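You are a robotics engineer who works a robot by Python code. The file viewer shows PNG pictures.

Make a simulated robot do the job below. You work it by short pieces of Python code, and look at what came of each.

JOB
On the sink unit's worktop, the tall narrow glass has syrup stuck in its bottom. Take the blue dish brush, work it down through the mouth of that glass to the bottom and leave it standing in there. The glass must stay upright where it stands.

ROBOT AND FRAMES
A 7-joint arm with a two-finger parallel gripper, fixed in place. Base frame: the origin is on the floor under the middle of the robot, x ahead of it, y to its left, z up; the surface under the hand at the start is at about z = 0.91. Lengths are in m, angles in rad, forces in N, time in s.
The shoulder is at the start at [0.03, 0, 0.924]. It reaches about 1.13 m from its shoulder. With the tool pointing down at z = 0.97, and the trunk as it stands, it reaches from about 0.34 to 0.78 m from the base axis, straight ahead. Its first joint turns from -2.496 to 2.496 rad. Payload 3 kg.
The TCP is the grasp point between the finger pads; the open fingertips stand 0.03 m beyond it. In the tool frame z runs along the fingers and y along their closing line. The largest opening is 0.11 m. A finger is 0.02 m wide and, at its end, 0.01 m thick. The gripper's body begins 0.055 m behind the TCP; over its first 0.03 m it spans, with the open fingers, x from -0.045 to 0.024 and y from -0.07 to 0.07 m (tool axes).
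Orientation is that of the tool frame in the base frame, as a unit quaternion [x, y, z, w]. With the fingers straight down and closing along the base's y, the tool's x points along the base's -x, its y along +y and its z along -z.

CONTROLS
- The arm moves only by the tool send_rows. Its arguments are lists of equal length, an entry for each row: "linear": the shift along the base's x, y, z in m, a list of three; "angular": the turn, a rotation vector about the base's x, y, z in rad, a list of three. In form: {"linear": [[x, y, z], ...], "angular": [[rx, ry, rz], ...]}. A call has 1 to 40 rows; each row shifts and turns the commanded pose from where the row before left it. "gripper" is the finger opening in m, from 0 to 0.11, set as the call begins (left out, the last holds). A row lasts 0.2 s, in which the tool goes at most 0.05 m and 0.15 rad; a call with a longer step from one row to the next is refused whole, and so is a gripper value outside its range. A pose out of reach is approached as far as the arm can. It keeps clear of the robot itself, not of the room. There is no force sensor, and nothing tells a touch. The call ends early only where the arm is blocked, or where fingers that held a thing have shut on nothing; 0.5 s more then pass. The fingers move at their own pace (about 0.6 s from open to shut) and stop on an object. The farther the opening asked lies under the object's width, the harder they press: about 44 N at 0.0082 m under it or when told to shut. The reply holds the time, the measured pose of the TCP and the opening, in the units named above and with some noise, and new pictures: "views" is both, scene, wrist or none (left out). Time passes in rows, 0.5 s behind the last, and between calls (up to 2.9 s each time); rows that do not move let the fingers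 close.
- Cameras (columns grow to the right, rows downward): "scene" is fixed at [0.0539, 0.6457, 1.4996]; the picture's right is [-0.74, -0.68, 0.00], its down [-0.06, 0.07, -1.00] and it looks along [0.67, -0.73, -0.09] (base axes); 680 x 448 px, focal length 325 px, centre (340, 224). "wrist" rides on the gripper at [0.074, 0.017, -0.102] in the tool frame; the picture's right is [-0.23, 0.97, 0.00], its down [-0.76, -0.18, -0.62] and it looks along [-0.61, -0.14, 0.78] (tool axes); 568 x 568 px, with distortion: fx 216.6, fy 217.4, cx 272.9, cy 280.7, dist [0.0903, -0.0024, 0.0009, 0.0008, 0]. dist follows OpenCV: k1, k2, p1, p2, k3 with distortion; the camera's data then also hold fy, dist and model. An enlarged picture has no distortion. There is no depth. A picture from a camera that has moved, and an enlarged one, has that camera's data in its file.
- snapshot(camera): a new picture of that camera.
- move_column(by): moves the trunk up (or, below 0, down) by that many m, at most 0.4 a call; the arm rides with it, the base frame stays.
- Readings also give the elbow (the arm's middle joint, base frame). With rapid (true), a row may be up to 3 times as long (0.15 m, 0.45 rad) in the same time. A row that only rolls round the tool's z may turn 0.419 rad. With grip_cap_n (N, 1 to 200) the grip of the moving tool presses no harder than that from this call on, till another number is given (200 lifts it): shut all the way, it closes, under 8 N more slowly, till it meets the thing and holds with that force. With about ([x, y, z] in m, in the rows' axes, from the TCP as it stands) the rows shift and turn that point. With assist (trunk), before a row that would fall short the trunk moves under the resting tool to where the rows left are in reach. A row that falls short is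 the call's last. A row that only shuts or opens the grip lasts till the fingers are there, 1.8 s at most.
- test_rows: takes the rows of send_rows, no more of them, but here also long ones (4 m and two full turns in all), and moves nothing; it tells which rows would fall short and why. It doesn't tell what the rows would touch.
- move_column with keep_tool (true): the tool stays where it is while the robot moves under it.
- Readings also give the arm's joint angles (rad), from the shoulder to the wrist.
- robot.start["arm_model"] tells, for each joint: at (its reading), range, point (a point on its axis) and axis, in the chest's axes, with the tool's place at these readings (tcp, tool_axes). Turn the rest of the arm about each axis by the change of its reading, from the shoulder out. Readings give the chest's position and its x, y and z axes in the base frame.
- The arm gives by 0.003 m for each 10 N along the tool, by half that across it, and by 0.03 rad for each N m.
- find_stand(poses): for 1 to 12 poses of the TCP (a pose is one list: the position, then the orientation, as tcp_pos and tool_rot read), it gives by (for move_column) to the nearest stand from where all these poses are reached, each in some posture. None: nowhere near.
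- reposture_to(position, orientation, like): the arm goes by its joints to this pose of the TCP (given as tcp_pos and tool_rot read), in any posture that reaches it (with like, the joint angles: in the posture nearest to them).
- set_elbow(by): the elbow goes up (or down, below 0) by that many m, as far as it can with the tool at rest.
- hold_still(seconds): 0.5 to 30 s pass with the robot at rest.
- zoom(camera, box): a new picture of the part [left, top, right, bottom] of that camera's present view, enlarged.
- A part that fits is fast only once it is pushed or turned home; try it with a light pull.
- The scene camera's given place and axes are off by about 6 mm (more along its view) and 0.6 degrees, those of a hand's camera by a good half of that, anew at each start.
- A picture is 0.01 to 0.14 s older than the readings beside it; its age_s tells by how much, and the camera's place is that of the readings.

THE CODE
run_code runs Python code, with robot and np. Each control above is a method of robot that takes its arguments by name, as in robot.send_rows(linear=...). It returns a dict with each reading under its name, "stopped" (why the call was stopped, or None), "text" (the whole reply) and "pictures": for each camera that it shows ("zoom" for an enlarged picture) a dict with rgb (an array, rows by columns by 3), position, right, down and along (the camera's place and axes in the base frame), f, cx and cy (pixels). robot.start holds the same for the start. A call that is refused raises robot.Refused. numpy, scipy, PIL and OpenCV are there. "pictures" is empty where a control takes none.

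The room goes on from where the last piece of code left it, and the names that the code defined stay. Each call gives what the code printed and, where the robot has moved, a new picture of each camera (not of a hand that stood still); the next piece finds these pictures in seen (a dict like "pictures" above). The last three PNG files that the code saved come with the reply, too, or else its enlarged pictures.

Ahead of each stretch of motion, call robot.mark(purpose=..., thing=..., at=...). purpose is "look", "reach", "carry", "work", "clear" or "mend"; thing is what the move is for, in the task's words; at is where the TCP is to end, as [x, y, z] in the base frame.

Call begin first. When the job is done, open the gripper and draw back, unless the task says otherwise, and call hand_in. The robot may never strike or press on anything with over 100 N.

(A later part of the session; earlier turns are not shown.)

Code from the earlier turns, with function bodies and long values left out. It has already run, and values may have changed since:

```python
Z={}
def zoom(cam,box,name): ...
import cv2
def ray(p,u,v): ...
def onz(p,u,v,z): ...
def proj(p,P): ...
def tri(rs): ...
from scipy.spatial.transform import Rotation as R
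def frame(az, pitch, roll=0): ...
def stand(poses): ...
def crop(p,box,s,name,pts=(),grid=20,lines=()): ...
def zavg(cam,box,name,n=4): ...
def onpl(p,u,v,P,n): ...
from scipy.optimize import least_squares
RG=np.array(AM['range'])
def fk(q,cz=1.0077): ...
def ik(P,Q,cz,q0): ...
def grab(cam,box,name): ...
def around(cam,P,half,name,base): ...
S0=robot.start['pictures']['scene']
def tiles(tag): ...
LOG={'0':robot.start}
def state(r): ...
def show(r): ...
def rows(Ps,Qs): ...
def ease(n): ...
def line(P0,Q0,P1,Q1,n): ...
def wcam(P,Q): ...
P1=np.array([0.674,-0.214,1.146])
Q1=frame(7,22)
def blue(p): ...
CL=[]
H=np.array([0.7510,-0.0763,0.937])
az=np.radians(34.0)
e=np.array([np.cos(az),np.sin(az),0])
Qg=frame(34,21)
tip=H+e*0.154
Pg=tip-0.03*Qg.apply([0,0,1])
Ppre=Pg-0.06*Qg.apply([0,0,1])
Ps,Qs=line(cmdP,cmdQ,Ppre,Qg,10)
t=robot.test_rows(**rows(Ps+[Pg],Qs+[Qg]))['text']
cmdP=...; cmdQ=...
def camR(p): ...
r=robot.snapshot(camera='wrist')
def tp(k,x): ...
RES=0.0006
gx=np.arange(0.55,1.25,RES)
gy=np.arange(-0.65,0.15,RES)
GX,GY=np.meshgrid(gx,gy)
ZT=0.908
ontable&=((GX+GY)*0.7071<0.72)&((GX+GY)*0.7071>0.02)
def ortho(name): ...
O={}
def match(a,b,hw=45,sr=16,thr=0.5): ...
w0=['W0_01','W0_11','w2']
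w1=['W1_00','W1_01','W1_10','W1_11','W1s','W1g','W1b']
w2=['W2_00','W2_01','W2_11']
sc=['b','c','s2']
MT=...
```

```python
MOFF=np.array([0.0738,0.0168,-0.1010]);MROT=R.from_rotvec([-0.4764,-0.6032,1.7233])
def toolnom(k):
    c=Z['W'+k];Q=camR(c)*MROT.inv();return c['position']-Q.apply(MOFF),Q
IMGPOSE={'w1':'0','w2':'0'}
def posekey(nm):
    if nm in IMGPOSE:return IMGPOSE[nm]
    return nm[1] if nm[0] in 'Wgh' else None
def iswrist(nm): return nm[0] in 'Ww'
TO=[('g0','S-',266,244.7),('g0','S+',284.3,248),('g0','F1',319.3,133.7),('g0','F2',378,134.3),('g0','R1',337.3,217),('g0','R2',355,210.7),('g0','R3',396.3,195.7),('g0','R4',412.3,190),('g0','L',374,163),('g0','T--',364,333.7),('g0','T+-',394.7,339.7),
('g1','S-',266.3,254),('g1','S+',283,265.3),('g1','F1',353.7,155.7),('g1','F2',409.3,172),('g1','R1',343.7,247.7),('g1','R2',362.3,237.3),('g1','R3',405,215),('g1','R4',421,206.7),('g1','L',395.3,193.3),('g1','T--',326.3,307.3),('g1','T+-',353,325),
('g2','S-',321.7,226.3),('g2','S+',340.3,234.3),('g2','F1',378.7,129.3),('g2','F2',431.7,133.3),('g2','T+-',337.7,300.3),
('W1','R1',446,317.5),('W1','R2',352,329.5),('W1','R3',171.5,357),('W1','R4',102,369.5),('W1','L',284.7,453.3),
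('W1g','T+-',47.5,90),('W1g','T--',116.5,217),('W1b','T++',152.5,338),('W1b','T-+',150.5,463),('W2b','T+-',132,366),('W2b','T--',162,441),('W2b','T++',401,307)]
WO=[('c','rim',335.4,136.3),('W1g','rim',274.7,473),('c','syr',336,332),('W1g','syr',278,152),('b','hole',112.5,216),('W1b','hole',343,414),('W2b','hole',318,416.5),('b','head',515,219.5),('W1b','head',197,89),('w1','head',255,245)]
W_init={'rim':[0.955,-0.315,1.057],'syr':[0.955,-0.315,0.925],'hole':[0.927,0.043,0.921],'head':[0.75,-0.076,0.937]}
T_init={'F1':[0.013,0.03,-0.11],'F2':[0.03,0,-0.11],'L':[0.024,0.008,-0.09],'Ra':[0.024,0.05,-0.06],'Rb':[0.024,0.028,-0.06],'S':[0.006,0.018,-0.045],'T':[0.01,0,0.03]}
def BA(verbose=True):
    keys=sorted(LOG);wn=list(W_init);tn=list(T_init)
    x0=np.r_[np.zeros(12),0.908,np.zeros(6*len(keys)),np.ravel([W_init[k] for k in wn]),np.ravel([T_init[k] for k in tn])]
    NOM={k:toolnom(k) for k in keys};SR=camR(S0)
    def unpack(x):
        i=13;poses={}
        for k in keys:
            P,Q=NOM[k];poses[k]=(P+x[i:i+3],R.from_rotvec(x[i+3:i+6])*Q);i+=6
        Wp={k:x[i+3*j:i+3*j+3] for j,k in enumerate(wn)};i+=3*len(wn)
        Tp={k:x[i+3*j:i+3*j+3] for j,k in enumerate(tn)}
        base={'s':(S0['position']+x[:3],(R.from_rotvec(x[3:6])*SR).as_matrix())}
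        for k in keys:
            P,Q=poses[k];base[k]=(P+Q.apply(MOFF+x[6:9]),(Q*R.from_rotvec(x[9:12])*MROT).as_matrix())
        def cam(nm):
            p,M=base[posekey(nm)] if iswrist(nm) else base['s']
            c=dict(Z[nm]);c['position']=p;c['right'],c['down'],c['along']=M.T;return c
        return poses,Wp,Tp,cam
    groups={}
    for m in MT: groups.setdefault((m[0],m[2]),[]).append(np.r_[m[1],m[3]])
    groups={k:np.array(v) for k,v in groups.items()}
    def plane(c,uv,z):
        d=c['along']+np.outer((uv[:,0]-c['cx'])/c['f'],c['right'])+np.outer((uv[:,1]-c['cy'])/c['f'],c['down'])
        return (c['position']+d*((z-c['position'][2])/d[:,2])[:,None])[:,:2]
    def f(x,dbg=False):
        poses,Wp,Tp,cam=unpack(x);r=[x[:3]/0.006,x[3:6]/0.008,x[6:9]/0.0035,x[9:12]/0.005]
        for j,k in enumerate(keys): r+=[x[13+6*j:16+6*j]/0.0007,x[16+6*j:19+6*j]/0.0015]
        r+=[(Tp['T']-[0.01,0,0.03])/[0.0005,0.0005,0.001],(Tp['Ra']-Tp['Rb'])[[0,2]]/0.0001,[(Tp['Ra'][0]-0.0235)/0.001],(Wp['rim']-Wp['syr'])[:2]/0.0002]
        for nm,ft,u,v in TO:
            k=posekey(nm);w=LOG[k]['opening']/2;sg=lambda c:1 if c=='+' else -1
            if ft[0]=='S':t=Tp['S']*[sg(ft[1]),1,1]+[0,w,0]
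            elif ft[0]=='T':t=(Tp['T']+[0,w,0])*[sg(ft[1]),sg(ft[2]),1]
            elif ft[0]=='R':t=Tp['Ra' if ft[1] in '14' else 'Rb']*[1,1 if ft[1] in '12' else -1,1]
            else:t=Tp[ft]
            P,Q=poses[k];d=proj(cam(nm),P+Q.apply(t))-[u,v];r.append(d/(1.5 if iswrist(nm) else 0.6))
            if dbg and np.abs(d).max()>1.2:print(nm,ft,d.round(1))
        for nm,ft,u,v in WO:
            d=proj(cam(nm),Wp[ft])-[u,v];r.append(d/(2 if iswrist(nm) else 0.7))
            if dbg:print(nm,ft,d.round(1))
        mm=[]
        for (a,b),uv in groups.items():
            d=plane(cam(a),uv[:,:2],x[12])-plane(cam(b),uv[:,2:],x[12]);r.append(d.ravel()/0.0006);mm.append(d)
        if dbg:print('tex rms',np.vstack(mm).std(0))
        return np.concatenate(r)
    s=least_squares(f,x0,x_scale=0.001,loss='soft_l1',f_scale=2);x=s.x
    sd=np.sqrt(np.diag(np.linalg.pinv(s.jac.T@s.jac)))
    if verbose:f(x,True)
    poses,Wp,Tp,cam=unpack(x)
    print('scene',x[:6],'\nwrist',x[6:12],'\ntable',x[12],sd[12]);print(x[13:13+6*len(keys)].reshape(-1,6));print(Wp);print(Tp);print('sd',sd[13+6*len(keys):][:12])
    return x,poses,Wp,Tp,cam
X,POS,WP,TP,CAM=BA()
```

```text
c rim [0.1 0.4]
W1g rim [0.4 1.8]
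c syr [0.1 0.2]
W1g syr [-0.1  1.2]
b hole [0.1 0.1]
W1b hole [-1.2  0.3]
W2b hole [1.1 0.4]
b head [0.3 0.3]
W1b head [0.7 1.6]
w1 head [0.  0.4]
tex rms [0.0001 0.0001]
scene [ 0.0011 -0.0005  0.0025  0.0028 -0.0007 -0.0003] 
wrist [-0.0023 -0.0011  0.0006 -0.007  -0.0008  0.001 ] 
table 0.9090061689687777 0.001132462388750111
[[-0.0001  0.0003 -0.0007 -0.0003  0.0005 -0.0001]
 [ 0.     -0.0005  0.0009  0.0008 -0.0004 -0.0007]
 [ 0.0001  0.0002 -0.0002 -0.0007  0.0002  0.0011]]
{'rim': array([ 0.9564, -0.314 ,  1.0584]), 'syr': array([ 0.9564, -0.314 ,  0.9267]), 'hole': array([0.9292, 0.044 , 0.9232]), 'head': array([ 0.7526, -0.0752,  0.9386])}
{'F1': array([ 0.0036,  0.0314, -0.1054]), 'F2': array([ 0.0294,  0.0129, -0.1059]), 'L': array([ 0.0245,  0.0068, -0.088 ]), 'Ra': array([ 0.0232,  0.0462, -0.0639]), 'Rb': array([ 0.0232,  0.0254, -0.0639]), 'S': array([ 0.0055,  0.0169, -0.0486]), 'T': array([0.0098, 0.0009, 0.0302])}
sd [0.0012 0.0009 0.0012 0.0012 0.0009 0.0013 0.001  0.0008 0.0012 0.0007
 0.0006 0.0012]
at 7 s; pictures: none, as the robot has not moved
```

```python
H=WP['head'].copy();e=WP['hole']-H;e[2]=0;e/=np.linalg.norm(e);n=np.cross([0,0,1],e)
print(POS['1'][0]-P1,(POS['1'][1]*Q1.inv()).as_rotvec());print(POS['2'][0]-cmdP,(POS['2'][1]*cmdQ.inv()).as_rotvec())
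tip=H+e*0.154;tip[2]=0.9148;Pg=tip-0.03*Qg.apply([0,0,1])
Ps,Qs=line(POS['2'][0],POS['2'][1],Pg,Qg,7)
t=robot.test_rows(**rows(Ps,Qs))['text'];print(t,Pg)
if t.startswith('every'):
    robot.mark(purpose='reach',thing='blue dish brush',at=Pg.tolist())
    r=robot.send_rows(**rows(Ps,Qs));show(r)
    err=state(r)[0]-Pg;print(err)
    if r['stopped'] is None and np.abs(err).max()<0.003:
        r=robot.send_rows(linear=[[0,0,0]],angular=[[0,0,0]],gripper=0.0,views='both');show(r)
    LOG['3']=r;last=r
    tiles('W3')
    print(toolnom('3')[0]-Pg,(toolnom('3')[1]*Qg.inv()).as_rotvec())
    around('scene',Pg+Qg.apply([0.02,0,-0.04]),38,'g3',S0)
    around('wrist',tip,90,'W3b',Z['W3'])
    crop(Z['W3b'],(0,0,568,568),1.8,'t2',grid=50,pts=[proj(Z['W3b'],WP['hole'])])
    crop(Z['g3'],(60,40,620,420),2.2,'t3')
```

```text
[ 0.0002  0.0004 -0.0003] [-0.0029 -0.0014 -0.0042]
[ 0.0013 -0.0021  0.0017] [-0.0061  0.0027 -0.0019]
every row is in reach [0.8713 0.0049 0.9428]
{'stopped': None, 'clock': 8.8, 'tcp_pos': [0.8719, 0.0062, 0.9426], 'tool_rot': [-0.287, 0.94, 0.055, 0.175], 'opening': 0.0545, 'joint angles': [0.065, 0.536, 0.002, -0.031, 0.229, 0.456, -0.675], 'elbow': [0.5607, -0.0375, 1.1892], 'chest position': [0.0006, -0.0006, 1.0969]}
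[ 0.0006  0.0013 -0.0002]
{'stopped': None, 'clock': 9.7, 'tcp_pos': [0.8702, 0.0059, 0.9423], 'tool_rot': [-0.287, 0.94, 0.055, 0.175], 'opening': 0.0241, 'joint angles': [0.063, 0.541, 0.003, -0.038, 0.229, 0.461, -0.672], 'elbow': [0.5619, -0.0356, 1.1882], 'chest position': [0.0026, -0.0006, 1.0968]}
[-0.0005  0.0014  0.0004] [ 0.0038 -0.0002  0.    ]
at 10 s; pictures: scene, wrist, t2.png, t3.png
```

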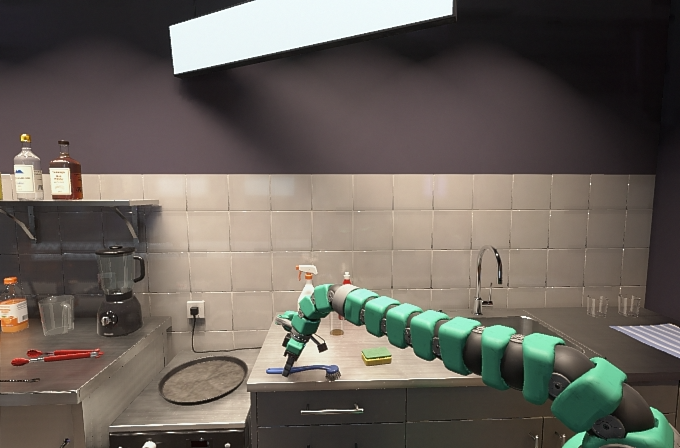

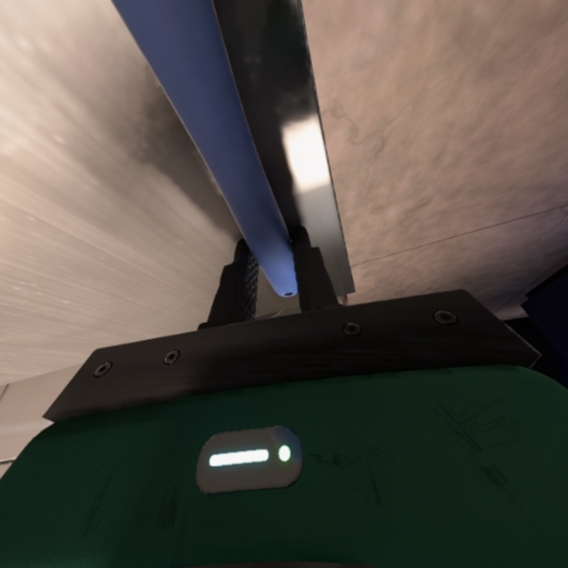

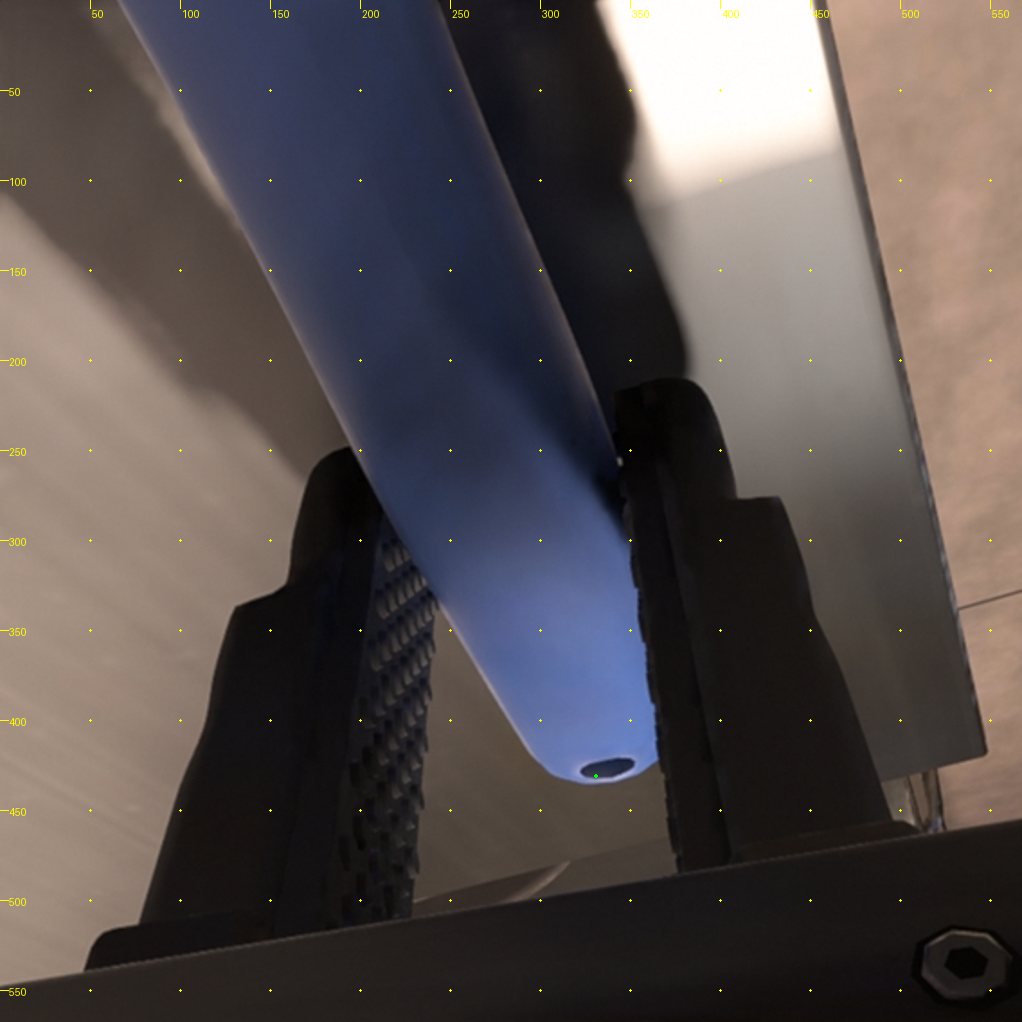

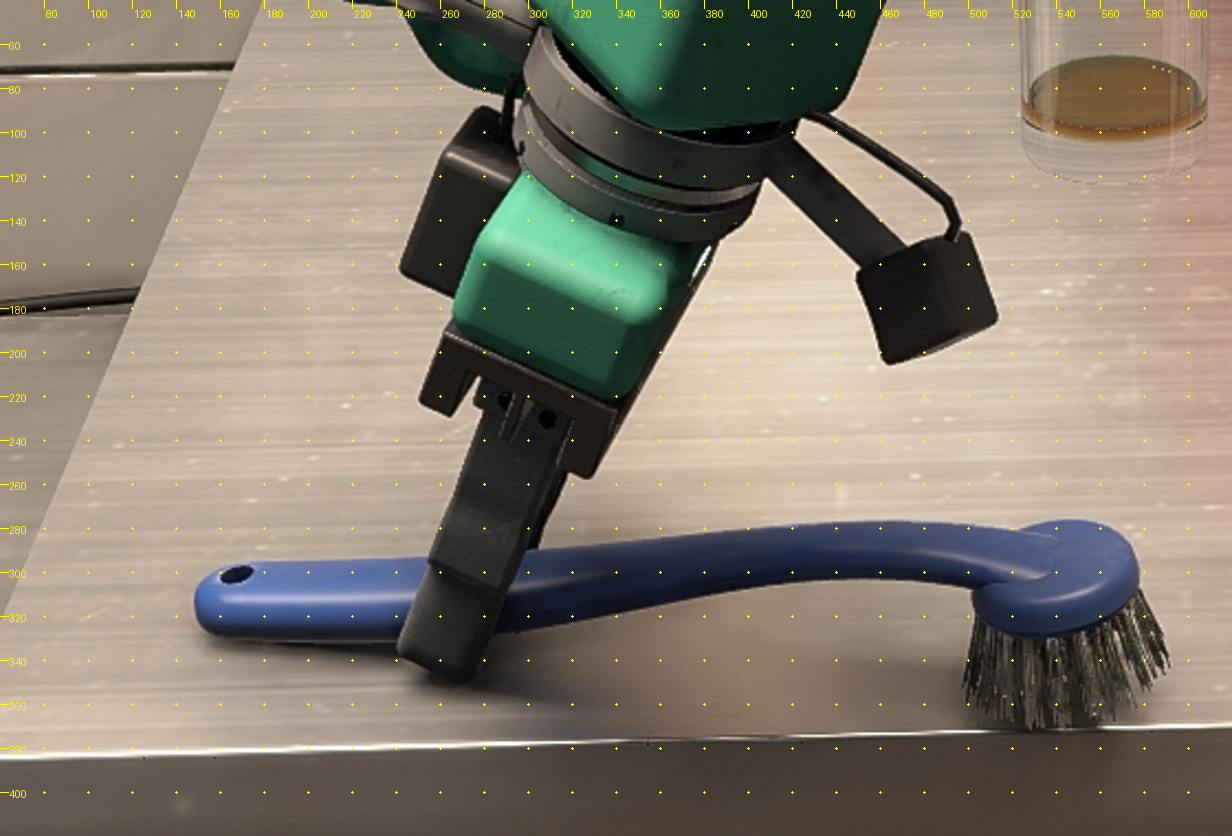

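```python
P3,Q3=toolnom('3')
G=np.array([0.9564,-0.314,0.909]);ZR=1.0584
Cw=H-0.0036*e-[0,0,0.0146];Ct=Q3.inv().apply(Cw-P3);Ht=Q3.inv().apply(H-P3);print(Ct,Ht)
Qh=frame(-18.7,104);Ph=np.array([G[0],G[1],ZR+0.027+0.022])-Qh.apply(Ct);print(Ph)
def bez(C,t):
    C=np.array(C,float)
    while len(C)>1:C=C[:-1]*(1-t)+C[1:]*t
    return C[0]
N=26;s=ease(N)
Ps=[bez([P3,P3+[-0.005,0,0.10],[0.875,-0.06,1.22],[0.915,-0.24,1.30],Ph],t) for t in s]
ap=[bez([[34,21],[34,23],[-15,72],[-18.7,100],[-18.7,104]],t) for t in s]
Qs=[frame(*a) for a in ap]
q=np.array(LOG['3']['joint angles'])
for P,Q,a in zip(Ps,Qs,ap):
    q,er=ik(P,Q,1.0969,q);C=P+Q.apply(Ct)
    print(P.round(3),a.round(0),'head',C.round(3),'dG',round(np.linalg.norm((C-G)[:2]),3),q.round(2),round(er,4))
RW=rows(Ps,Qs);print(np.linalg.norm(RW['linear'],axis=1).max(),np.linalg.norm(RW['angular'],axis=1).max())
dn=[Ph-[0,0,0.02*i] for i in range(1,9)]
for P in dn:
    q,er=ik(P,Qh,1.0969,q);print(P.round(3),q.round(2),round(er,4),fk(q,1.0969)[2][-6:,2])
print(robot.test_rows(**rows(Ps+dn,Qs+[Qh]*8))['text'])
```

```text
[ 0.1443 -0.0015 -0.0351] [ 0.1357 -0.0015 -0.0474]
[ 0.9561 -0.3123  1.2559]
[0.871 0.006 0.943] [34. 21.] head [ 0.75  -0.077  0.924] dG 0.314 [ 0.06  0.54  0.   -0.04  0.23  0.46 -0.67] 0.0
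[0.871 0.006 0.949] [34. 21.] head [ 0.749 -0.077  0.93 ] dG 0.315 [ 0.06  0.54  0.   -0.03  0.23  0.46 -0.67] 0.0
[0.87  0.006 0.958] [34. 22.] head [ 0.749 -0.077  0.937] dG 0.315 [ 0.13  0.53 -0.04 -0.03  0.22  0.45 -0.65] 0.0
[0.87  0.005 0.969] [33. 22.] head [ 0.748 -0.076  0.946] dG 0.316 [ 0.14  0.51 -0.04 -0.    0.24  0.44 -0.65] 0.0
[0.87  0.003 0.983] [32. 24.] head [ 0.746 -0.076  0.957] dG 0.318 [ 0.15  0.49 -0.05  0.02  0.26  0.41 -0.64] 0.0
[ 0.87  -0.     0.999] [30. 26.] head [ 0.745 -0.074  0.968] dG 0.32 [ 0.15  0.46 -0.05  0.05  0.28  0.39 -0.64] 0.0
[ 0.87  -0.005  1.018] [28. 29.] head [ 0.744 -0.073  0.98 ] dG 0.321 [ 0.15  0.44 -0.04  0.09  0.32  0.35 -0.65] 0.0
[ 0.871 -0.012  1.039] [25. 32.] head [ 0.744 -0.072  0.992] dG 0.323 [ 0.15  0.41 -0.03  0.12  0.36  0.31 -0.65] 0.0
[ 0.872 -0.021  1.062] [21. 37.] head [ 0.745 -0.071  1.004] dG 0.322 [ 0.14  0.38 -0.02  0.16  0.41  0.27 -0.67] 0.0
[ 0.874 -0.032  1.086] [17. 42.] head [ 0.749 -0.071  1.016] dG 0.319 [ 0.13  0.36 -0.    0.19  0.46  0.22 -0.69] 0.0
[ 0.876 -0.045  1.11 ] [12. 47.] head [ 0.756 -0.074  1.028] dG 0.313 [ 0.09  0.34  0.03  0.23  0.52  0.17 -0.74] 0.0
[ 0.879 -0.062  1.135] [ 8. 53.] head [ 0.766 -0.079  1.04 ] dG 0.303 [ 0.04  0.32  0.08  0.25  0.58  0.12 -0.82] 0.0
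[ 0.883 -0.08   1.158] [ 3. 59.] head [ 0.78  -0.088  1.052] dG 0.287 [-0.03  0.3   0.15  0.27  0.71  0.07 -0.99] 0.0
[ 0.888 -0.1    1.181] [-1. 66.] head [ 0.796 -0.1    1.064] dG 0.267 [-0.21  0.29  0.29  0.26  0.87  0.03 -1.3 ] 0.0
[ 0.893 -0.122  1.201] [-5. 72.] head [ 0.814 -0.117  1.075] dG 0.243 [-0.47  0.29  0.47  0.21  0.88  0.02 -1.48] 0.0
[ 0.898 -0.144  1.219] [-8. 77.] head [ 0.833 -0.137  1.086] dG 0.216 [-0.66  0.32  0.58  0.13  0.91  0.04 -1.51] 0.0
[ 0.904 -0.168  1.234] [-11.  83.] head [ 0.852 -0.159  1.096] dG 0.187 [-0.74  0.37  0.62  0.07  1.01  0.07 -1.46] 0.0
[ 0.911 -0.19   1.247] [-13.  87.] head [ 0.87  -0.182  1.104] dG 0.158 [-0.73  0.44  0.62  0.02  1.15  0.09 -1.4 ] 0.0
[ 0.917 -0.212  1.256] [-15.  91.] head [ 0.886 -0.205  1.111] dG 0.129 [-0.67  0.49  0.59 -0.01  1.26  0.09 -1.34] 0.0
[ 0.924 -0.233  1.262] [-17.  95.] head [ 0.901 -0.228  1.115] dG 0.102 [-0.58  0.53  0.56 -0.04  1.34  0.08 -1.29] 0.0
[ 0.93  -0.251  1.265] [-17.  98.] head [ 0.914 -0.248  1.118] dG 0.078 [-0.49  0.56  0.52 -0.06  1.39  0.08 -1.26] 0.0
[ 0.936 -0.268  1.267] [-18. 100.] head [ 0.926 -0.266  1.118] dG 0.057 [-0.39  0.58  0.47 -0.08  1.42  0.07 -1.25] 0.0
[ 0.941 -0.281  1.266] [-18. 101.] head [ 0.935 -0.281  1.117] dG 0.039 [-0.3   0.59  0.42 -0.1   1.44  0.06 -1.24] 0.0
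[ 0.946 -0.293  1.264] [-19. 103.] head [ 0.943 -0.293  1.115] dG 0.025 [-0.21  0.6   0.37 -0.11  1.44  0.05 -1.25] 0.0
[ 0.95  -0.301  1.261] [-19. 103.] head [ 0.949 -0.303  1.113] dG 0.014 [-0.13  0.6   0.32 -0.12  1.44  0.05 -1.26] 0.0
[ 0.954 -0.308  1.258] [-19. 104.] head [ 0.953 -0.309  1.11 ] dG 0.005 [-0.06  0.61  0.28 -0.12  1.44  0.04 -1.27] 0.0
[ 0.956 -0.312  1.256] [-19. 104.] head [ 0.956 -0.314  1.107] dG 0.0 [-0.01  0.61  0.25 -0.13  1.43  0.04 -1.28] 0.0
0.030457136166181866 0.1331269976125249
[ 0.956 -0.312  1.236] [ 0.    0.63  0.24 -0.14  1.45  0.03 -1.27] 0.0 [1.135  1.1519 1.1707 1.1887 1.2032 1.2359]
[ 0.956 -0.312  1.216] [ 0.01  0.64  0.23 -0.15  1.57  0.03 -1.39] 0.0 [1.1167 1.1329 1.151  1.1687 1.1832 1.2159]
[ 0.956 -0.312  1.196] [-0.02  0.65  0.25 -0.13  2.18  0.03 -1.98] 0.0 [1.1043 1.1169 1.1323 1.1487 1.1632 1.1959]
[ 0.956 -0.312  1.176] [-0.05  0.65  0.27 -0.11  2.56  0.05 -2.35] 0.0 [1.0933 1.1017 1.1139 1.1287 1.1432 1.1759]
[ 0.956 -0.312  1.156] [-0.06  0.65  0.28 -0.1   2.74  0.07 -2.53] 0.0 [1.082  1.0863 1.0954 1.1087 1.1232 1.1559]
[ 0.956 -0.312  1.136] [-0.06  0.65  0.27 -0.08  2.85  0.09 -2.65] 0.0 [1.0705 1.0708 1.0769 1.0887 1.1032 1.1359]
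[ 0.956 -0.312  1.116] [-0.06  0.65  0.27 -0.07  2.86  0.11 -2.66] 0.0026 [1.0603 1.0571 1.0603 1.0704 1.0845 1.1163]
[ 0.956 -0.312  1.096] [-0.05  0.65  0.26 -0.05  2.86  0.12 -2.67] 0.0056 [1.0502 1.0436 1.044  1.0525 1.0661 1.0968]
every row is in reach
at 10 s; pictures: scene, wrist
```

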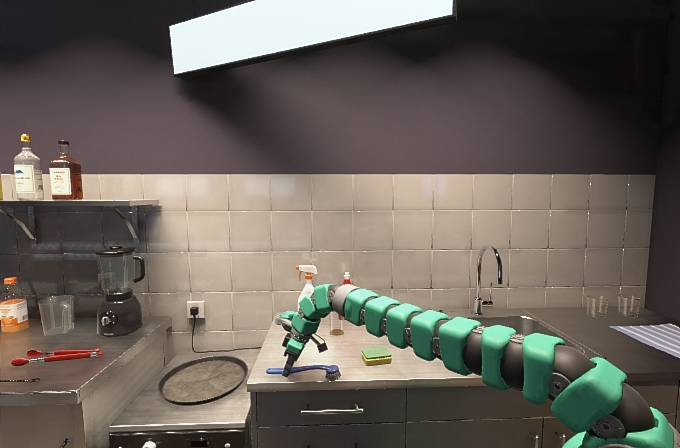

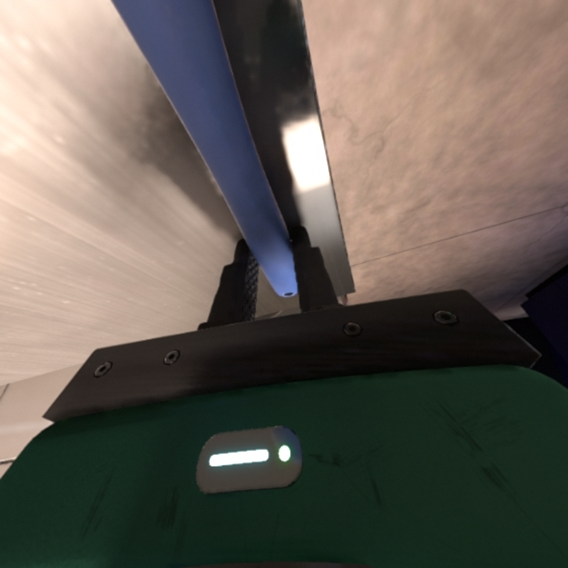

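```python
def sm(t): t=np.clip(t,0,1);return 3*t*t-2*t**3
def radial(P): return np.degrees(np.arctan2(P[1]+0.0006,P[0]-0.03))
N=26;s=ease(N)
Ps=[bez([P3,P3+[-0.005,0,0.11],[0.86,-0.04,1.21],[0.905,-0.25,1.30],Ph],t) for t in s]
ap=[np.array([radial(P)+(34-radial(P3))*(1-sm(t/0.5)),21+83*sm((t-0.03)/0.97)]) for t,P in zip(s,Ps)]
Qs=[frame(*a) for a in ap]
q=np.array(LOG['3']['joint angles'])
def ik2(P,Q,cz,q0):
    def f(q):
        p,M,_=fk(q,cz);return np.r_[(p-P),0.2*R.from_matrix(M@Q.as_matrix().T).as_rotvec(),1e-3*(q-q0),1e-3*q[2]]
    s=least_squares(f,np.clip(q0,RG[:,0]+1e-3,RG[:,1]-1e-3),bounds=(RG[:,0],RG[:,1]),max_nfev=60);return s.x,np.linalg.norm(s.fun[:6])
for P,Q,a in zip(Ps,Qs,ap):
    q,er=ik(P,Q,1.0969,q);C=P+Q.apply(Ct)
    print(P.round(3),a.round(0),'head',C.round(3),'dG',round(np.linalg.norm((C-G)[:2]),3),q.round(2),round(er,4))
RW=rows(Ps,Qs);print(np.linalg.norm(RW['linear'],axis=1).max(),np.linalg.norm(RW['angular'],axis=1).max())
for P in dn:
    q,er=ik(P,Qs[-1],1.0969,q);print(P.round(3),q.round(2),round(er,4),fk(q,1.0969)[2][-6:,2])
print(robot.test_rows(**rows(Ps+dn,Qs+[Qs[-1]]*8))['text'])
```

```text
[0.871 0.006 0.943] [34. 21.] head [ 0.75  -0.077  0.924] dG 0.314 [ 0.06  0.54  0.   -0.04  0.23  0.46 -0.67] 0.0
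[0.871 0.006 0.95 ] [34. 21.] head [ 0.749 -0.077  0.931] dG 0.315 [ 0.06  0.54  0.   -0.04  0.23  0.46 -0.67] 0.0
[0.87  0.006 0.959] [34. 21.] head [ 0.748 -0.077  0.94 ] dG 0.316 [ 0.06  0.53  0.   -0.04  0.22  0.47 -0.66] 0.0
[0.87  0.005 0.971] [33. 21.] head [ 0.746 -0.075  0.951] dG 0.318 [ 0.09  0.52 -0.02 -0.02  0.22  0.46 -0.64] 0.0
[0.869 0.004 0.985] [31. 22.] head [ 0.744 -0.073  0.964] dG 0.321 [ 0.09  0.5  -0.01 -0.    0.22  0.44 -0.62] 0.0
[0.869 0.001 1.002] [28. 23.] head [ 0.741 -0.07   0.977] dG 0.326 [ 0.08  0.47 -0.01  0.03  0.22  0.42 -0.59] 0.0
[ 0.868 -0.003  1.021] [25. 25.] head [ 0.737 -0.066  0.991] dG 0.331 [ 0.07  0.45 -0.    0.06  0.23  0.39 -0.56] 0.0
[ 0.868 -0.009  1.042] [21. 28.] head [ 0.734 -0.061  1.005] dG 0.337 [ 0.06  0.42  0.01  0.1   0.23  0.35 -0.51] 0.0
[ 0.868 -0.017  1.064] [16. 32.] head [ 0.733 -0.056  1.018] dG 0.341 [ 0.06  0.39  0.02  0.14  0.22  0.3  -0.45] 0.0
[ 0.869 -0.027  1.087] [10. 36.] head [ 0.735 -0.053  1.03 ] dG 0.342 [ 0.05  0.36  0.02  0.18  0.21  0.25 -0.38] 0.0
[ 0.871 -0.04   1.111] [ 5. 42.] head [ 0.74  -0.053  1.041] dG 0.339 [ 0.06  0.34  0.02  0.21  0.18  0.2  -0.3 ] 0.0
[ 0.873 -0.056  1.135] [-0. 48.] head [ 0.749 -0.058  1.052] dG 0.33 [ 0.09  0.31 -0.    0.24  0.16  0.14 -0.2 ] 0.0
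[ 0.876 -0.074  1.158] [-4. 54.] head [ 0.762 -0.068  1.062] dG 0.313 [ 0.13  0.3  -0.03  0.26  0.14  0.08 -0.11] 0.0
[ 0.879 -0.095  1.18 ] [-6. 61.] head [ 0.778 -0.085  1.071] dG 0.29 [ 0.15  0.29 -0.04  0.28  0.14  0.03 -0.1 ] 0.0
[ 0.884 -0.117  1.199] [-8. 67.] head [ 0.796 -0.107  1.08 ] dG 0.262 [ 0.11  0.29  0.03  0.29  0.08 -0.02 -0.11] 0.0
[ 0.89  -0.141  1.217] [-9. 74.] head [ 0.816 -0.131  1.089] dG 0.231 [ 0.09  0.29  0.06  0.3   0.01 -0.07 -0.09] 0.0
[ 0.896 -0.165  1.232] [-11.  80.] head [ 0.836 -0.156  1.097] dG 0.199 [ 0.1   0.29  0.07  0.3  -0.04 -0.11 -0.06] 0.0
[ 0.902 -0.189  1.245] [-12.  85.] head [ 0.857 -0.181  1.104] dG 0.166 [ 0.12  0.31  0.08  0.29 -0.06 -0.15 -0.04] 0.0
[ 0.91  -0.212  1.254] [-14.  90.] head [ 0.876 -0.206  1.11 ] dG 0.135 [ 0.14  0.32  0.08  0.28 -0.08 -0.17 -0.03] 0.0
[ 0.917 -0.234  1.261] [-15.  94.] head [ 0.893 -0.229  1.114] dG 0.106 [ 0.16  0.34  0.08  0.26 -0.08 -0.19 -0.01] 0.0
[ 0.924 -0.253  1.264] [-16.  98.] head [ 0.909 -0.25   1.117] dG 0.08 [ 0.18  0.36  0.08  0.24 -0.09 -0.2   0.  ] 0.0
[ 0.931 -0.269  1.266] [-17. 100.] head [ 0.922 -0.268  1.118] dG 0.057 [ 0.19  0.38  0.08  0.22 -0.09 -0.2   0.02] 0.0
[ 0.938 -0.283  1.265] [-17. 102.] head [ 0.933 -0.283  1.117] dG 0.038 [ 0.2   0.4   0.08  0.19 -0.09 -0.2   0.03] 0.0
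[ 0.944 -0.294  1.264] [-18. 103.] head [ 0.942 -0.295  1.115] dG 0.024 [ 0.21  0.42  0.08  0.17 -0.09 -0.2   0.04] 0.0
[ 0.949 -0.303  1.261] [-18. 104.] head [ 0.949 -0.304  1.113] dG 0.013 [ 0.22  0.43  0.07  0.15 -0.09 -0.19  0.05] 0.0
[ 0.953 -0.308  1.258] [-18. 104.] head [ 0.953 -0.31   1.11 ] dG 0.005 [ 0.22  0.45  0.07  0.13 -0.09 -0.18  0.06] 0.0
[ 0.956 -0.312  1.256] [-19. 104.] head [ 0.956 -0.314  1.107] dG 0.0 [ 0.23  0.45  0.07  0.12 -0.08 -0.17  0.06] 0.0
0.03036154582379968 0.13399421324640903
[ 0.956 -0.312  1.236] [ 0.23  0.46  0.07  0.12 -0.08 -0.18  0.06] 0.0 [1.2116 1.1928 1.1842 1.1887 1.2032 1.2359]
[ 0.956 -0.312  1.216] [ 0.23  0.47  0.07  0.12 -0.08 -0.19  0.05] 0.0 [1.1961 1.1753 1.1651 1.1687 1.1832 1.2159]
[ 0.956 -0.312  1.196] [ 0.23  0.48  0.07  0.12 -0.08 -0.2   0.05] 0.0 [1.1801 1.1575 1.1458 1.1487 1.1632 1.1959]
[ 0.956 -0.312  1.176] [ 0.23  0.49  0.07  0.12 -0.07 -0.21  0.05] 0.0 [1.1635 1.1394 1.1264 1.1287 1.1432 1.1759]
[ 0.956 -0.312  1.156] [ 0.23  0.5   0.07  0.12 -0.07 -0.22  0.06] 0.0 [1.1464 1.1209 1.107  1.1087 1.1232 1.1559]
[ 0.956 -0.312  1.136] [ 0.23  0.52  0.07  0.11 -0.06 -0.23  0.06] 0.0 [1.1286 1.1022 1.0874 1.0887 1.1032 1.1359]
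[ 0.956 -0.312  1.116] [ 0.24  0.53  0.06  0.11 -0.05 -0.23  0.05] 0.0 [1.1104 1.0832 1.0677 1.0687 1.0832 1.1159]
[ 0.956 -0.312  1.096] [ 0.25  0.55  0.05  0.1  -0.04 -0.23  0.05] 0.0 [1.0913 1.0637 1.0479 1.0487 1.0632 1.0959]
every row is in reach
at 10 s; pictures: scene, wrist
```

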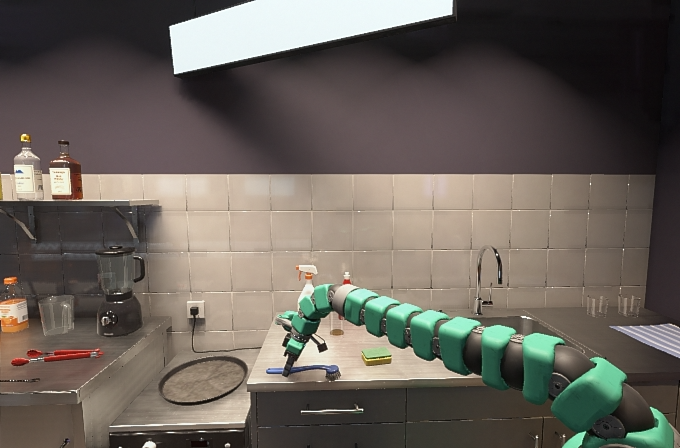

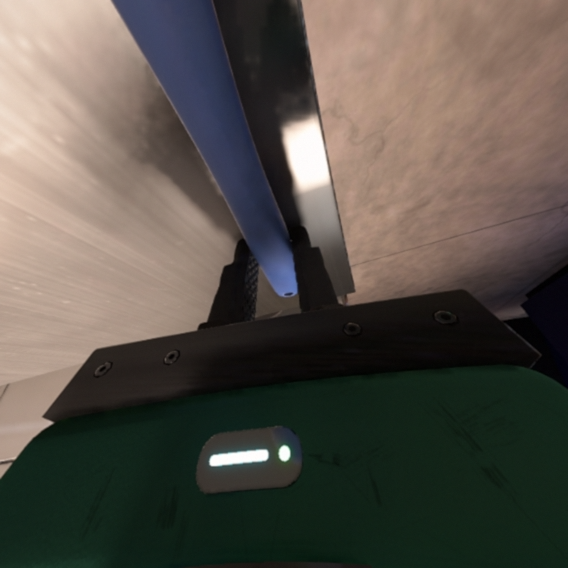

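```python
around('scene',H,38,'h3',S0)
robot.mark(purpose='carry',thing='blue dish brush',at=Ph.tolist())
r=robot.send_rows(**RW,views='both');show(r);LOG['4']=r;last=r;Qh=Qs[-1]
tiles('W4');P4,Q4=toolnom('4');print(P4-Ph,(Q4*Qh.inv()).as_rotvec())
around('scene',P4+Q4.apply([0.02,0,-0.04]),38,'g4',S0)
around('scene',P4+Q4.apply(Ct),37,'h4',S0)
around('wrist',tip,90,'W4b',Z['W3'])
crop(Z['W4b'],(0,0,568,568),1.8,'t1',grid=50)
crop(Z['g4'],(180,40,560,420),3,'t2')
c=CAM('h4')
crop(Z['h4'],(250,130,430,350),5,'t3',pts=[proj(c,P4+Q4.apply(Ct)),proj(c,P4+Q4.apply(Ht)),proj(c,WP['rim'])])
```

```text
{'stopped': None, 'clock': 15.3, 'tcp_pos': [0.957, -0.3126, 1.2541], 'tool_rot': [0.096, 0.606, -0.126, 0.78], 'opening': 0.0241, 'joint angles': [0.108, 0.468, 0.154, 0.094, -0.23, -0.157, 0.178], 'elbow': [0.52, -0.1495, 1.2365], 'chest position': [0.0024, -0.0006, 1.0968]}
[ 0.0012  0.0008 -0.0028] [-0.0045 -0.0048  0.0058]
at 15 s; pictures: scene, wrist, t1.png, t2.png, t3.png
```

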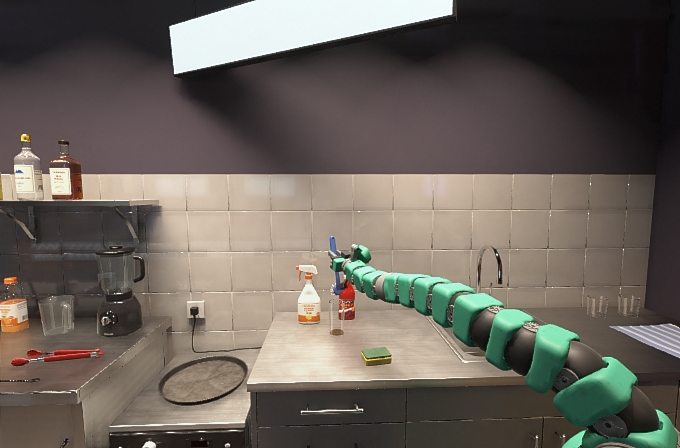

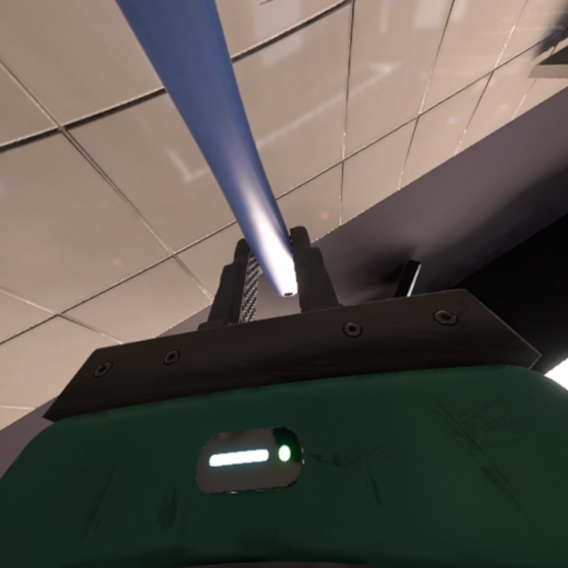

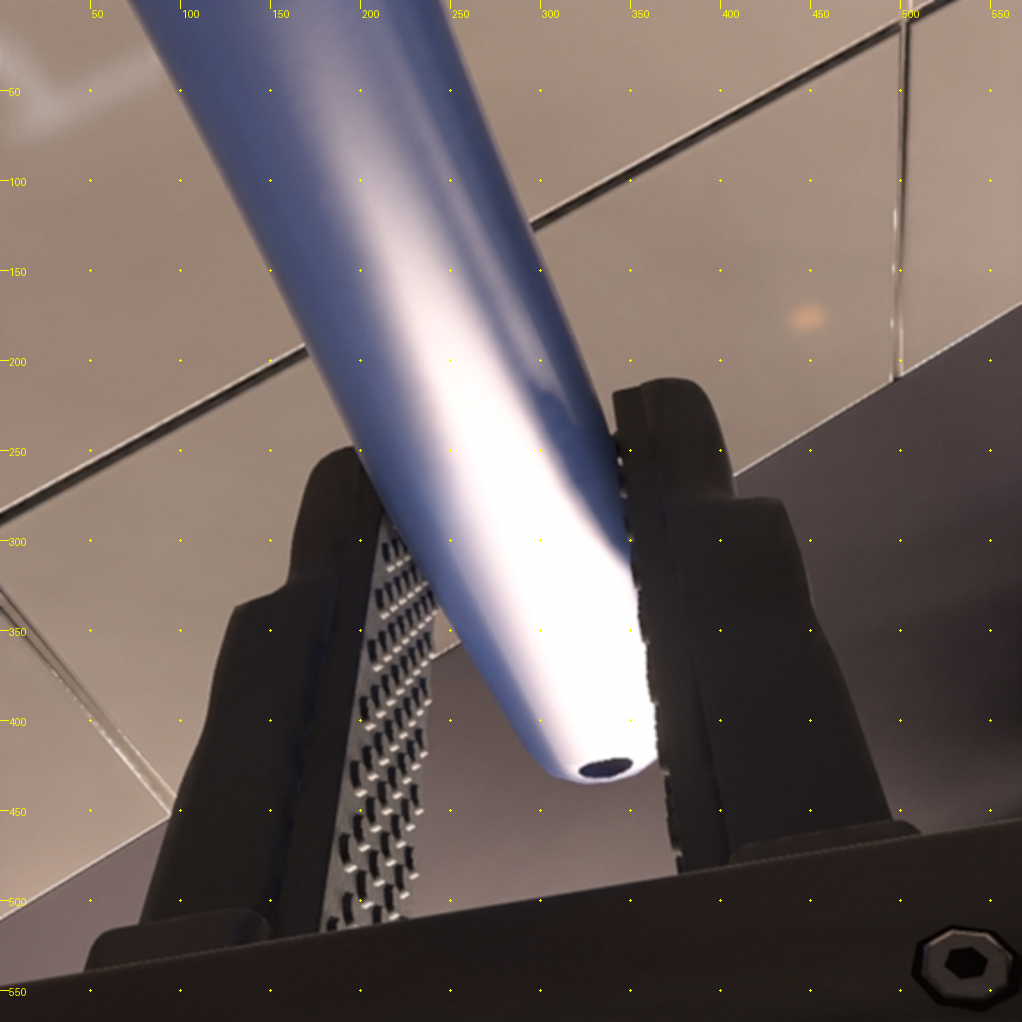

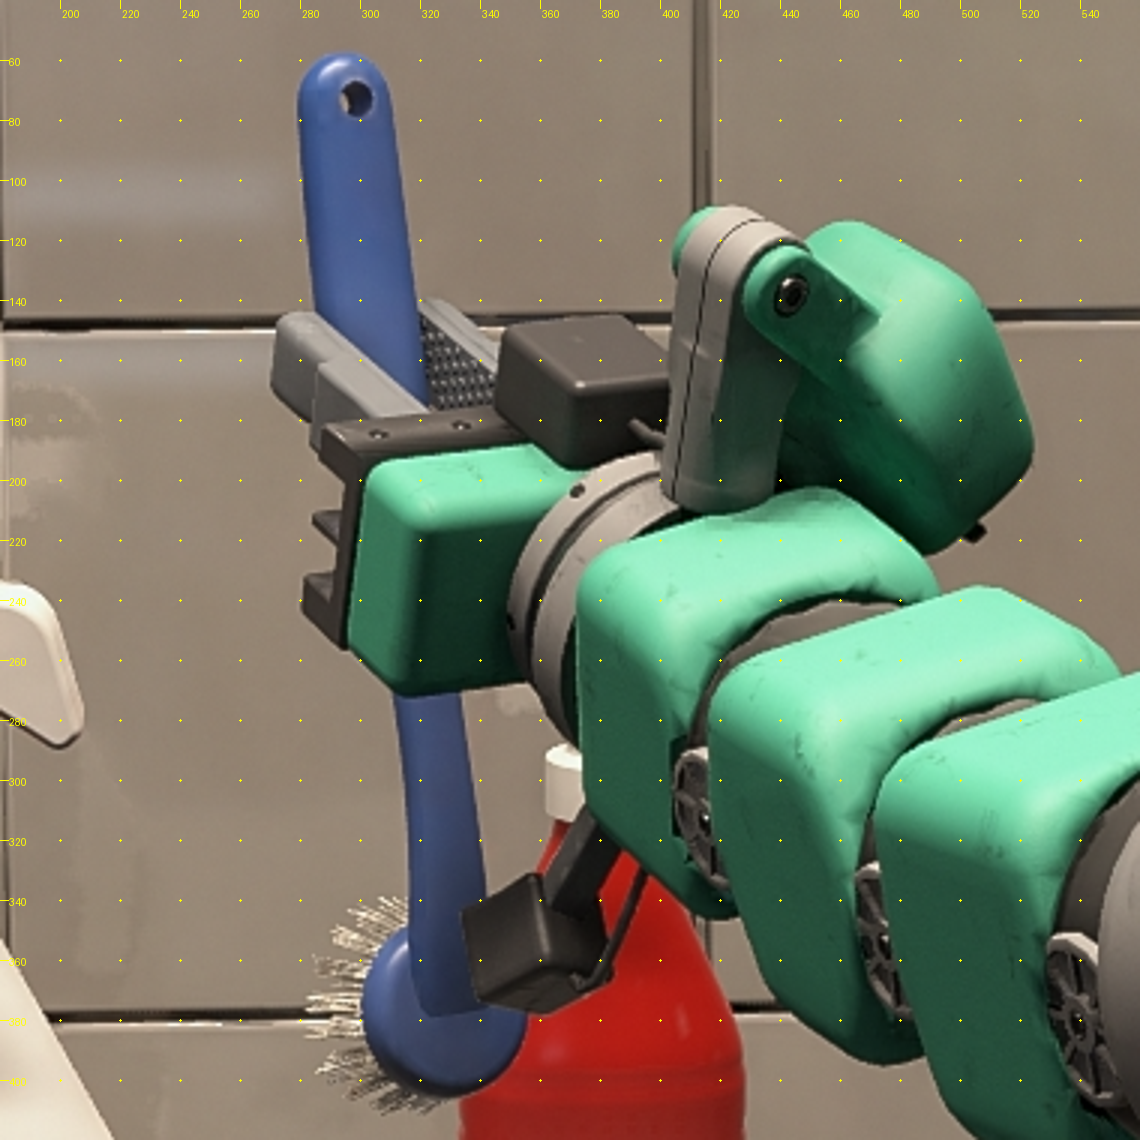

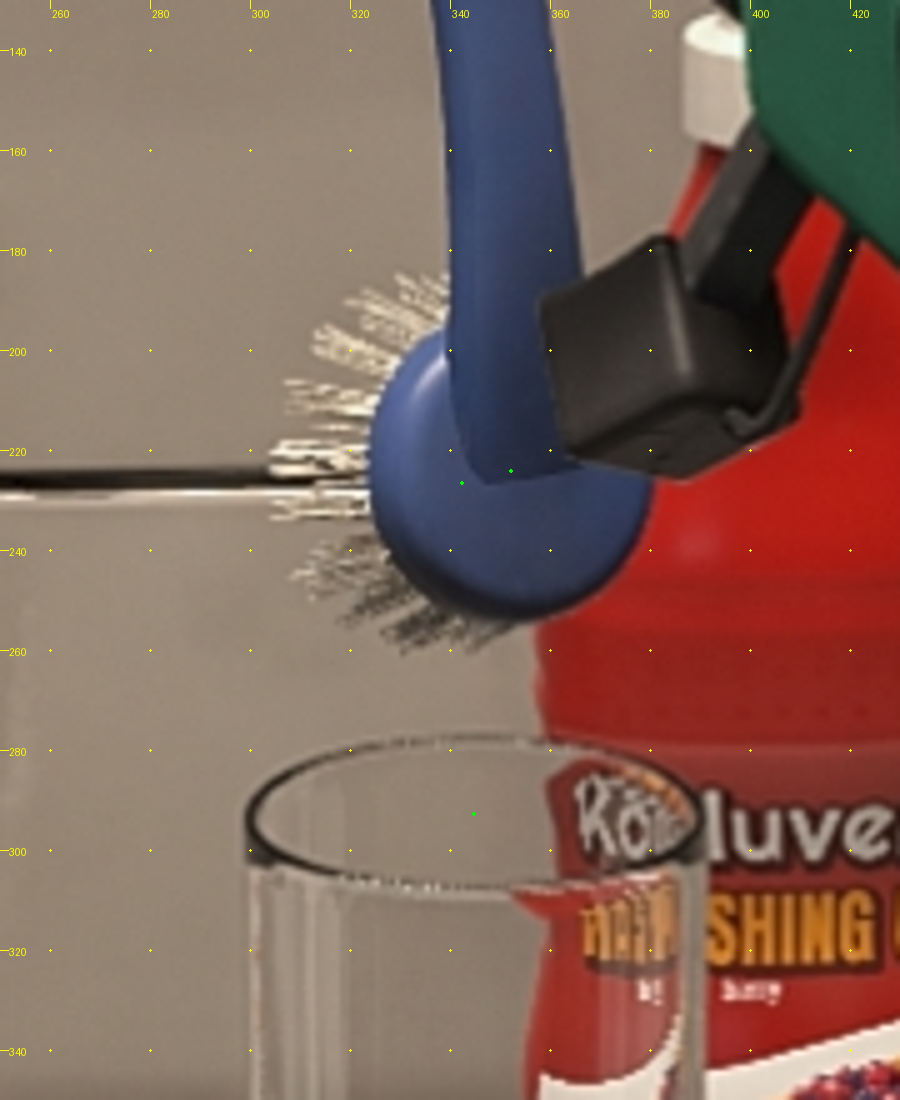

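```python
TO+=[('g3','S+',60+547/2.2,40+419/2.2),('g3','F1',60+617/2.2,40+220/2.2),('g4','F1',180+511/3,40+622/3)]
for a in ['W3_00','W3_01','W3_10','W3_11']:
    for b in ['b','c','sT1']:
        m=match(a,b,thr=0.6)
        if m: MT+=m;print(a,b,len(m))
X,POS,WP,TP,CAM=BA(False)
P3,Q3=POS['3'];P4,Q4=POS['4'];G=np.r_[WP['rim'][:2],X[12]];ZR=WP['rim'][2]
def intool(k,r_):
    P,Q=POS[k];return Q.inv().apply(r_[0]-P),Q.inv().apply(r_[1])
Ht2,er=tri([intool('3',ray(CAM('g3'),60+1056/2.2,40+578.5/2.2)),intool('4',ray(CAM('h4'),352.3,224.2))]);print('Ht',Ht2,er,Ht)
hole_t,er=tri([intool('3',ray(CAM('g3'),60+236.5/2.2,40+574/2.2)),intool('4',ray(CAM('g4'),180+356.5/3,40+99/3)),intool('4',ray(CAM('W4b'),606/1.8,768/1.8))]);print('hole',hole_t,er,np.linalg.norm(hole_t-Ht2),np.linalg.norm(WP['hole']-WP['head']))
H=WP['head'];e=WP['hole']-H;e[2]=0;e/=np.linalg.norm(e);n=np.cross([0,0,1],e);B0=np.array([e,n,[0,0,1]]).T
# brush frame in tool
Bt=Q3.inv().as_matrix()@B0
v0=Bt@B0.T@(WP['hole']-H);v1=hole_t-Ht2;rv=np.cross(v0,v1)/np.linalg.norm(v0)/np.linalg.norm(v1);Bt=R.from_rotvec(rv).as_matrix()@Bt;print(rv)
th=np.linspace(0,2*np.pi,720)
def ring(Rb,Db,tau,roll=0):
    M=R.from_euler('yx',[tau,roll]).as_matrix();return (M@np.array([Rb*np.cos(th),Rb*np.sin(th),-Db+0*th])).T
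tips={'b':[(571,264),(568,268),(561,276),(553,284),(543,289),(533,290),(519,292),(502,292),(485,289),(476,284),(470,280)],
'W1h':[(150,314),(144,283),(145,276),(149,236),(148,217),(171,202),(176,168),(187,162),(201,135),(217,128),(251,118),(271,103),(302,90),(314,93),(352,92),(368,117)],
'h4':[(329,184.5),(319,190),(312.5,198),(307,206),(304,221),(304,233),(307.5,245),(312,250),(318,255),(330,260.5),(343,260.5)]}
def f(x):
    r=[]
    for k,v in tips.items():
        pts=ring(*x)
        Wd=H+pts@B0.T if k!='h4' else P4+Q4.apply(Ht2+pts@Bt.T)
        uv=proj(CAM(k),Wd);r+=[np.min(np.linalg.norm(uv-q,axis=1))/(3 if k=='W1h' else 1) for q in v]
    return np.array(r)
s_=least_squares(f,[0.026,0.023,0.24,0],x_scale=[.001,.001,.02,.02],diff_step=None);print(s_.x,np.degrees(s_.x[2:]),np.sqrt(np.mean(s_.fun**2)))
Rb,Db,tau,rl=s_.x
disc=np.vstack([ring(0.0150+0.0055*np.cos(a),0.0055*np.sin(a),tau,rl)[::10] for a in np.linspace(-np.pi/2,np.pi/2,7)])
bris=ring(Rb,Db,tau,rl)[::10]
from scipy.optimize import minimize
HEADt=Ht2+np.vstack([disc,bris])@Bt.T
Wd=P4+Q4.apply(HEADt)
m_=minimize(lambda c:np.linalg.norm(Wd[:,:2]-c,axis=1).max(),G[:2],method='Nelder-Mead',options=dict(xatol=1e-6,fatol=1e-7));print('circle',m_.x,m_.fun,'G',G,'lowest',Wd[:,2].min(),ZR)
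print('max r about G: disc',np.linalg.norm(Wd[:len(disc),:2]-G[:2],axis=1).max(),'bristles',np.linalg.norm(Wd[len(disc):,:2]-G[:2],axis=1).max())
crop(Z['h4'],(280,160,410,320),6,'t1',pts=proj(CAM('h4'),Wd[::2]))
crop(Z['h3'],(270,170,420,320),6,'t2',pts=proj(CAM('h3'),(P3+Q3.apply(HEADt))[::2]))
circ=lambda r_,z:np.c_[G[0]+r_*np.cos(th[::12]),G[1]+r_*np.sin(th[::12]),z+0*th[::12]]
crop(Z['W1g'],(150,50,400,530),2.6,'t3',grid=50,pts=np.vstack([proj(CAM('W1g'),circ(*a)) for a in [(0.0315,ZR),(0.029,ZR),(0.028,0.9267),(0.030,G[2])]]))
```

```text
W3_01 b 11
scene [ 0.0011 -0.0011  0.0023  0.0028 -0.0007  0.0001] 
wrist [-0.0023 -0.0012  0.0007 -0.0073 -0.0009  0.0007] 
table 0.9091522574917978 0.0007793379982291567
[[ 0.0001  0.0005 -0.0006 -0.0006  0.0006 -0.    ]
 [ 0.0001 -0.0004  0.001   0.0006 -0.0004 -0.0008]
 [ 0.0001  0.0002 -0.     -0.001   0.0001  0.001 ]
 [ 0.      0.     -0.0005  0.0005  0.0002  0.0002]
 [-0.0003 -0.0003  0.0002  0.      0.0001  0.0002]]
{'rim': array([ 0.9564, -0.3137,  1.0585]), 'syr': array([ 0.9564, -0.3137,  0.9269]), 'hole': array([0.9291, 0.044 , 0.9234]), 'head': array([ 0.7526, -0.0752,  0.9387])}
{'F1': array([ 0.0037,  0.0312, -0.1052]), 'F2': array([ 0.0294,  0.0128, -0.1057]), 'L': array([ 0.0246,  0.0068, -0.0879]), 'Ra': array([ 0.0232,  0.0462, -0.0638]), 'Rb': array([ 0.0232,  0.0253, -0.0638]), 'S': array([ 0.0055,  0.0167, -0.0485]), 'T': array([0.0098, 0.0009, 0.0303])}
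sd [0.0011 0.0009 0.0008 0.0011 0.0009 0.001  0.0009 0.0007 0.0009 0.0006
 0.0005 0.0008]
Ht [ 0.1354 -0.0005 -0.0483] [np.float64(0.0002319308915243521), np.float64(0.00023193089152438463)] [ 0.1357 -0.0015 -0.0474]
hole [-0.0578  0.0001  0.0433] [np.float64(2.8553446095530066e-05), np.float64(0.00024600143486635574), np.float64(0.00025758783093220004)] 0.21385478308852737 0.21350589120860194
[-0.0012  0.0018 -0.0025]
[ 0.0265  0.0228  0.0679 -0.0319] [ 3.8889 -1.8305] 1.236965221818784
circle [ 0.9589 -0.314 ] 0.027336239791795863 G [ 0.9564 -0.3137  0.9092] lowest 1.0797995570471408 1.0584737767781571
max r about G: disc 0.02606926347676363 bristles 0.02862067009731614
at 15 s; pictures: t1.png, t2.png, t3.png
```

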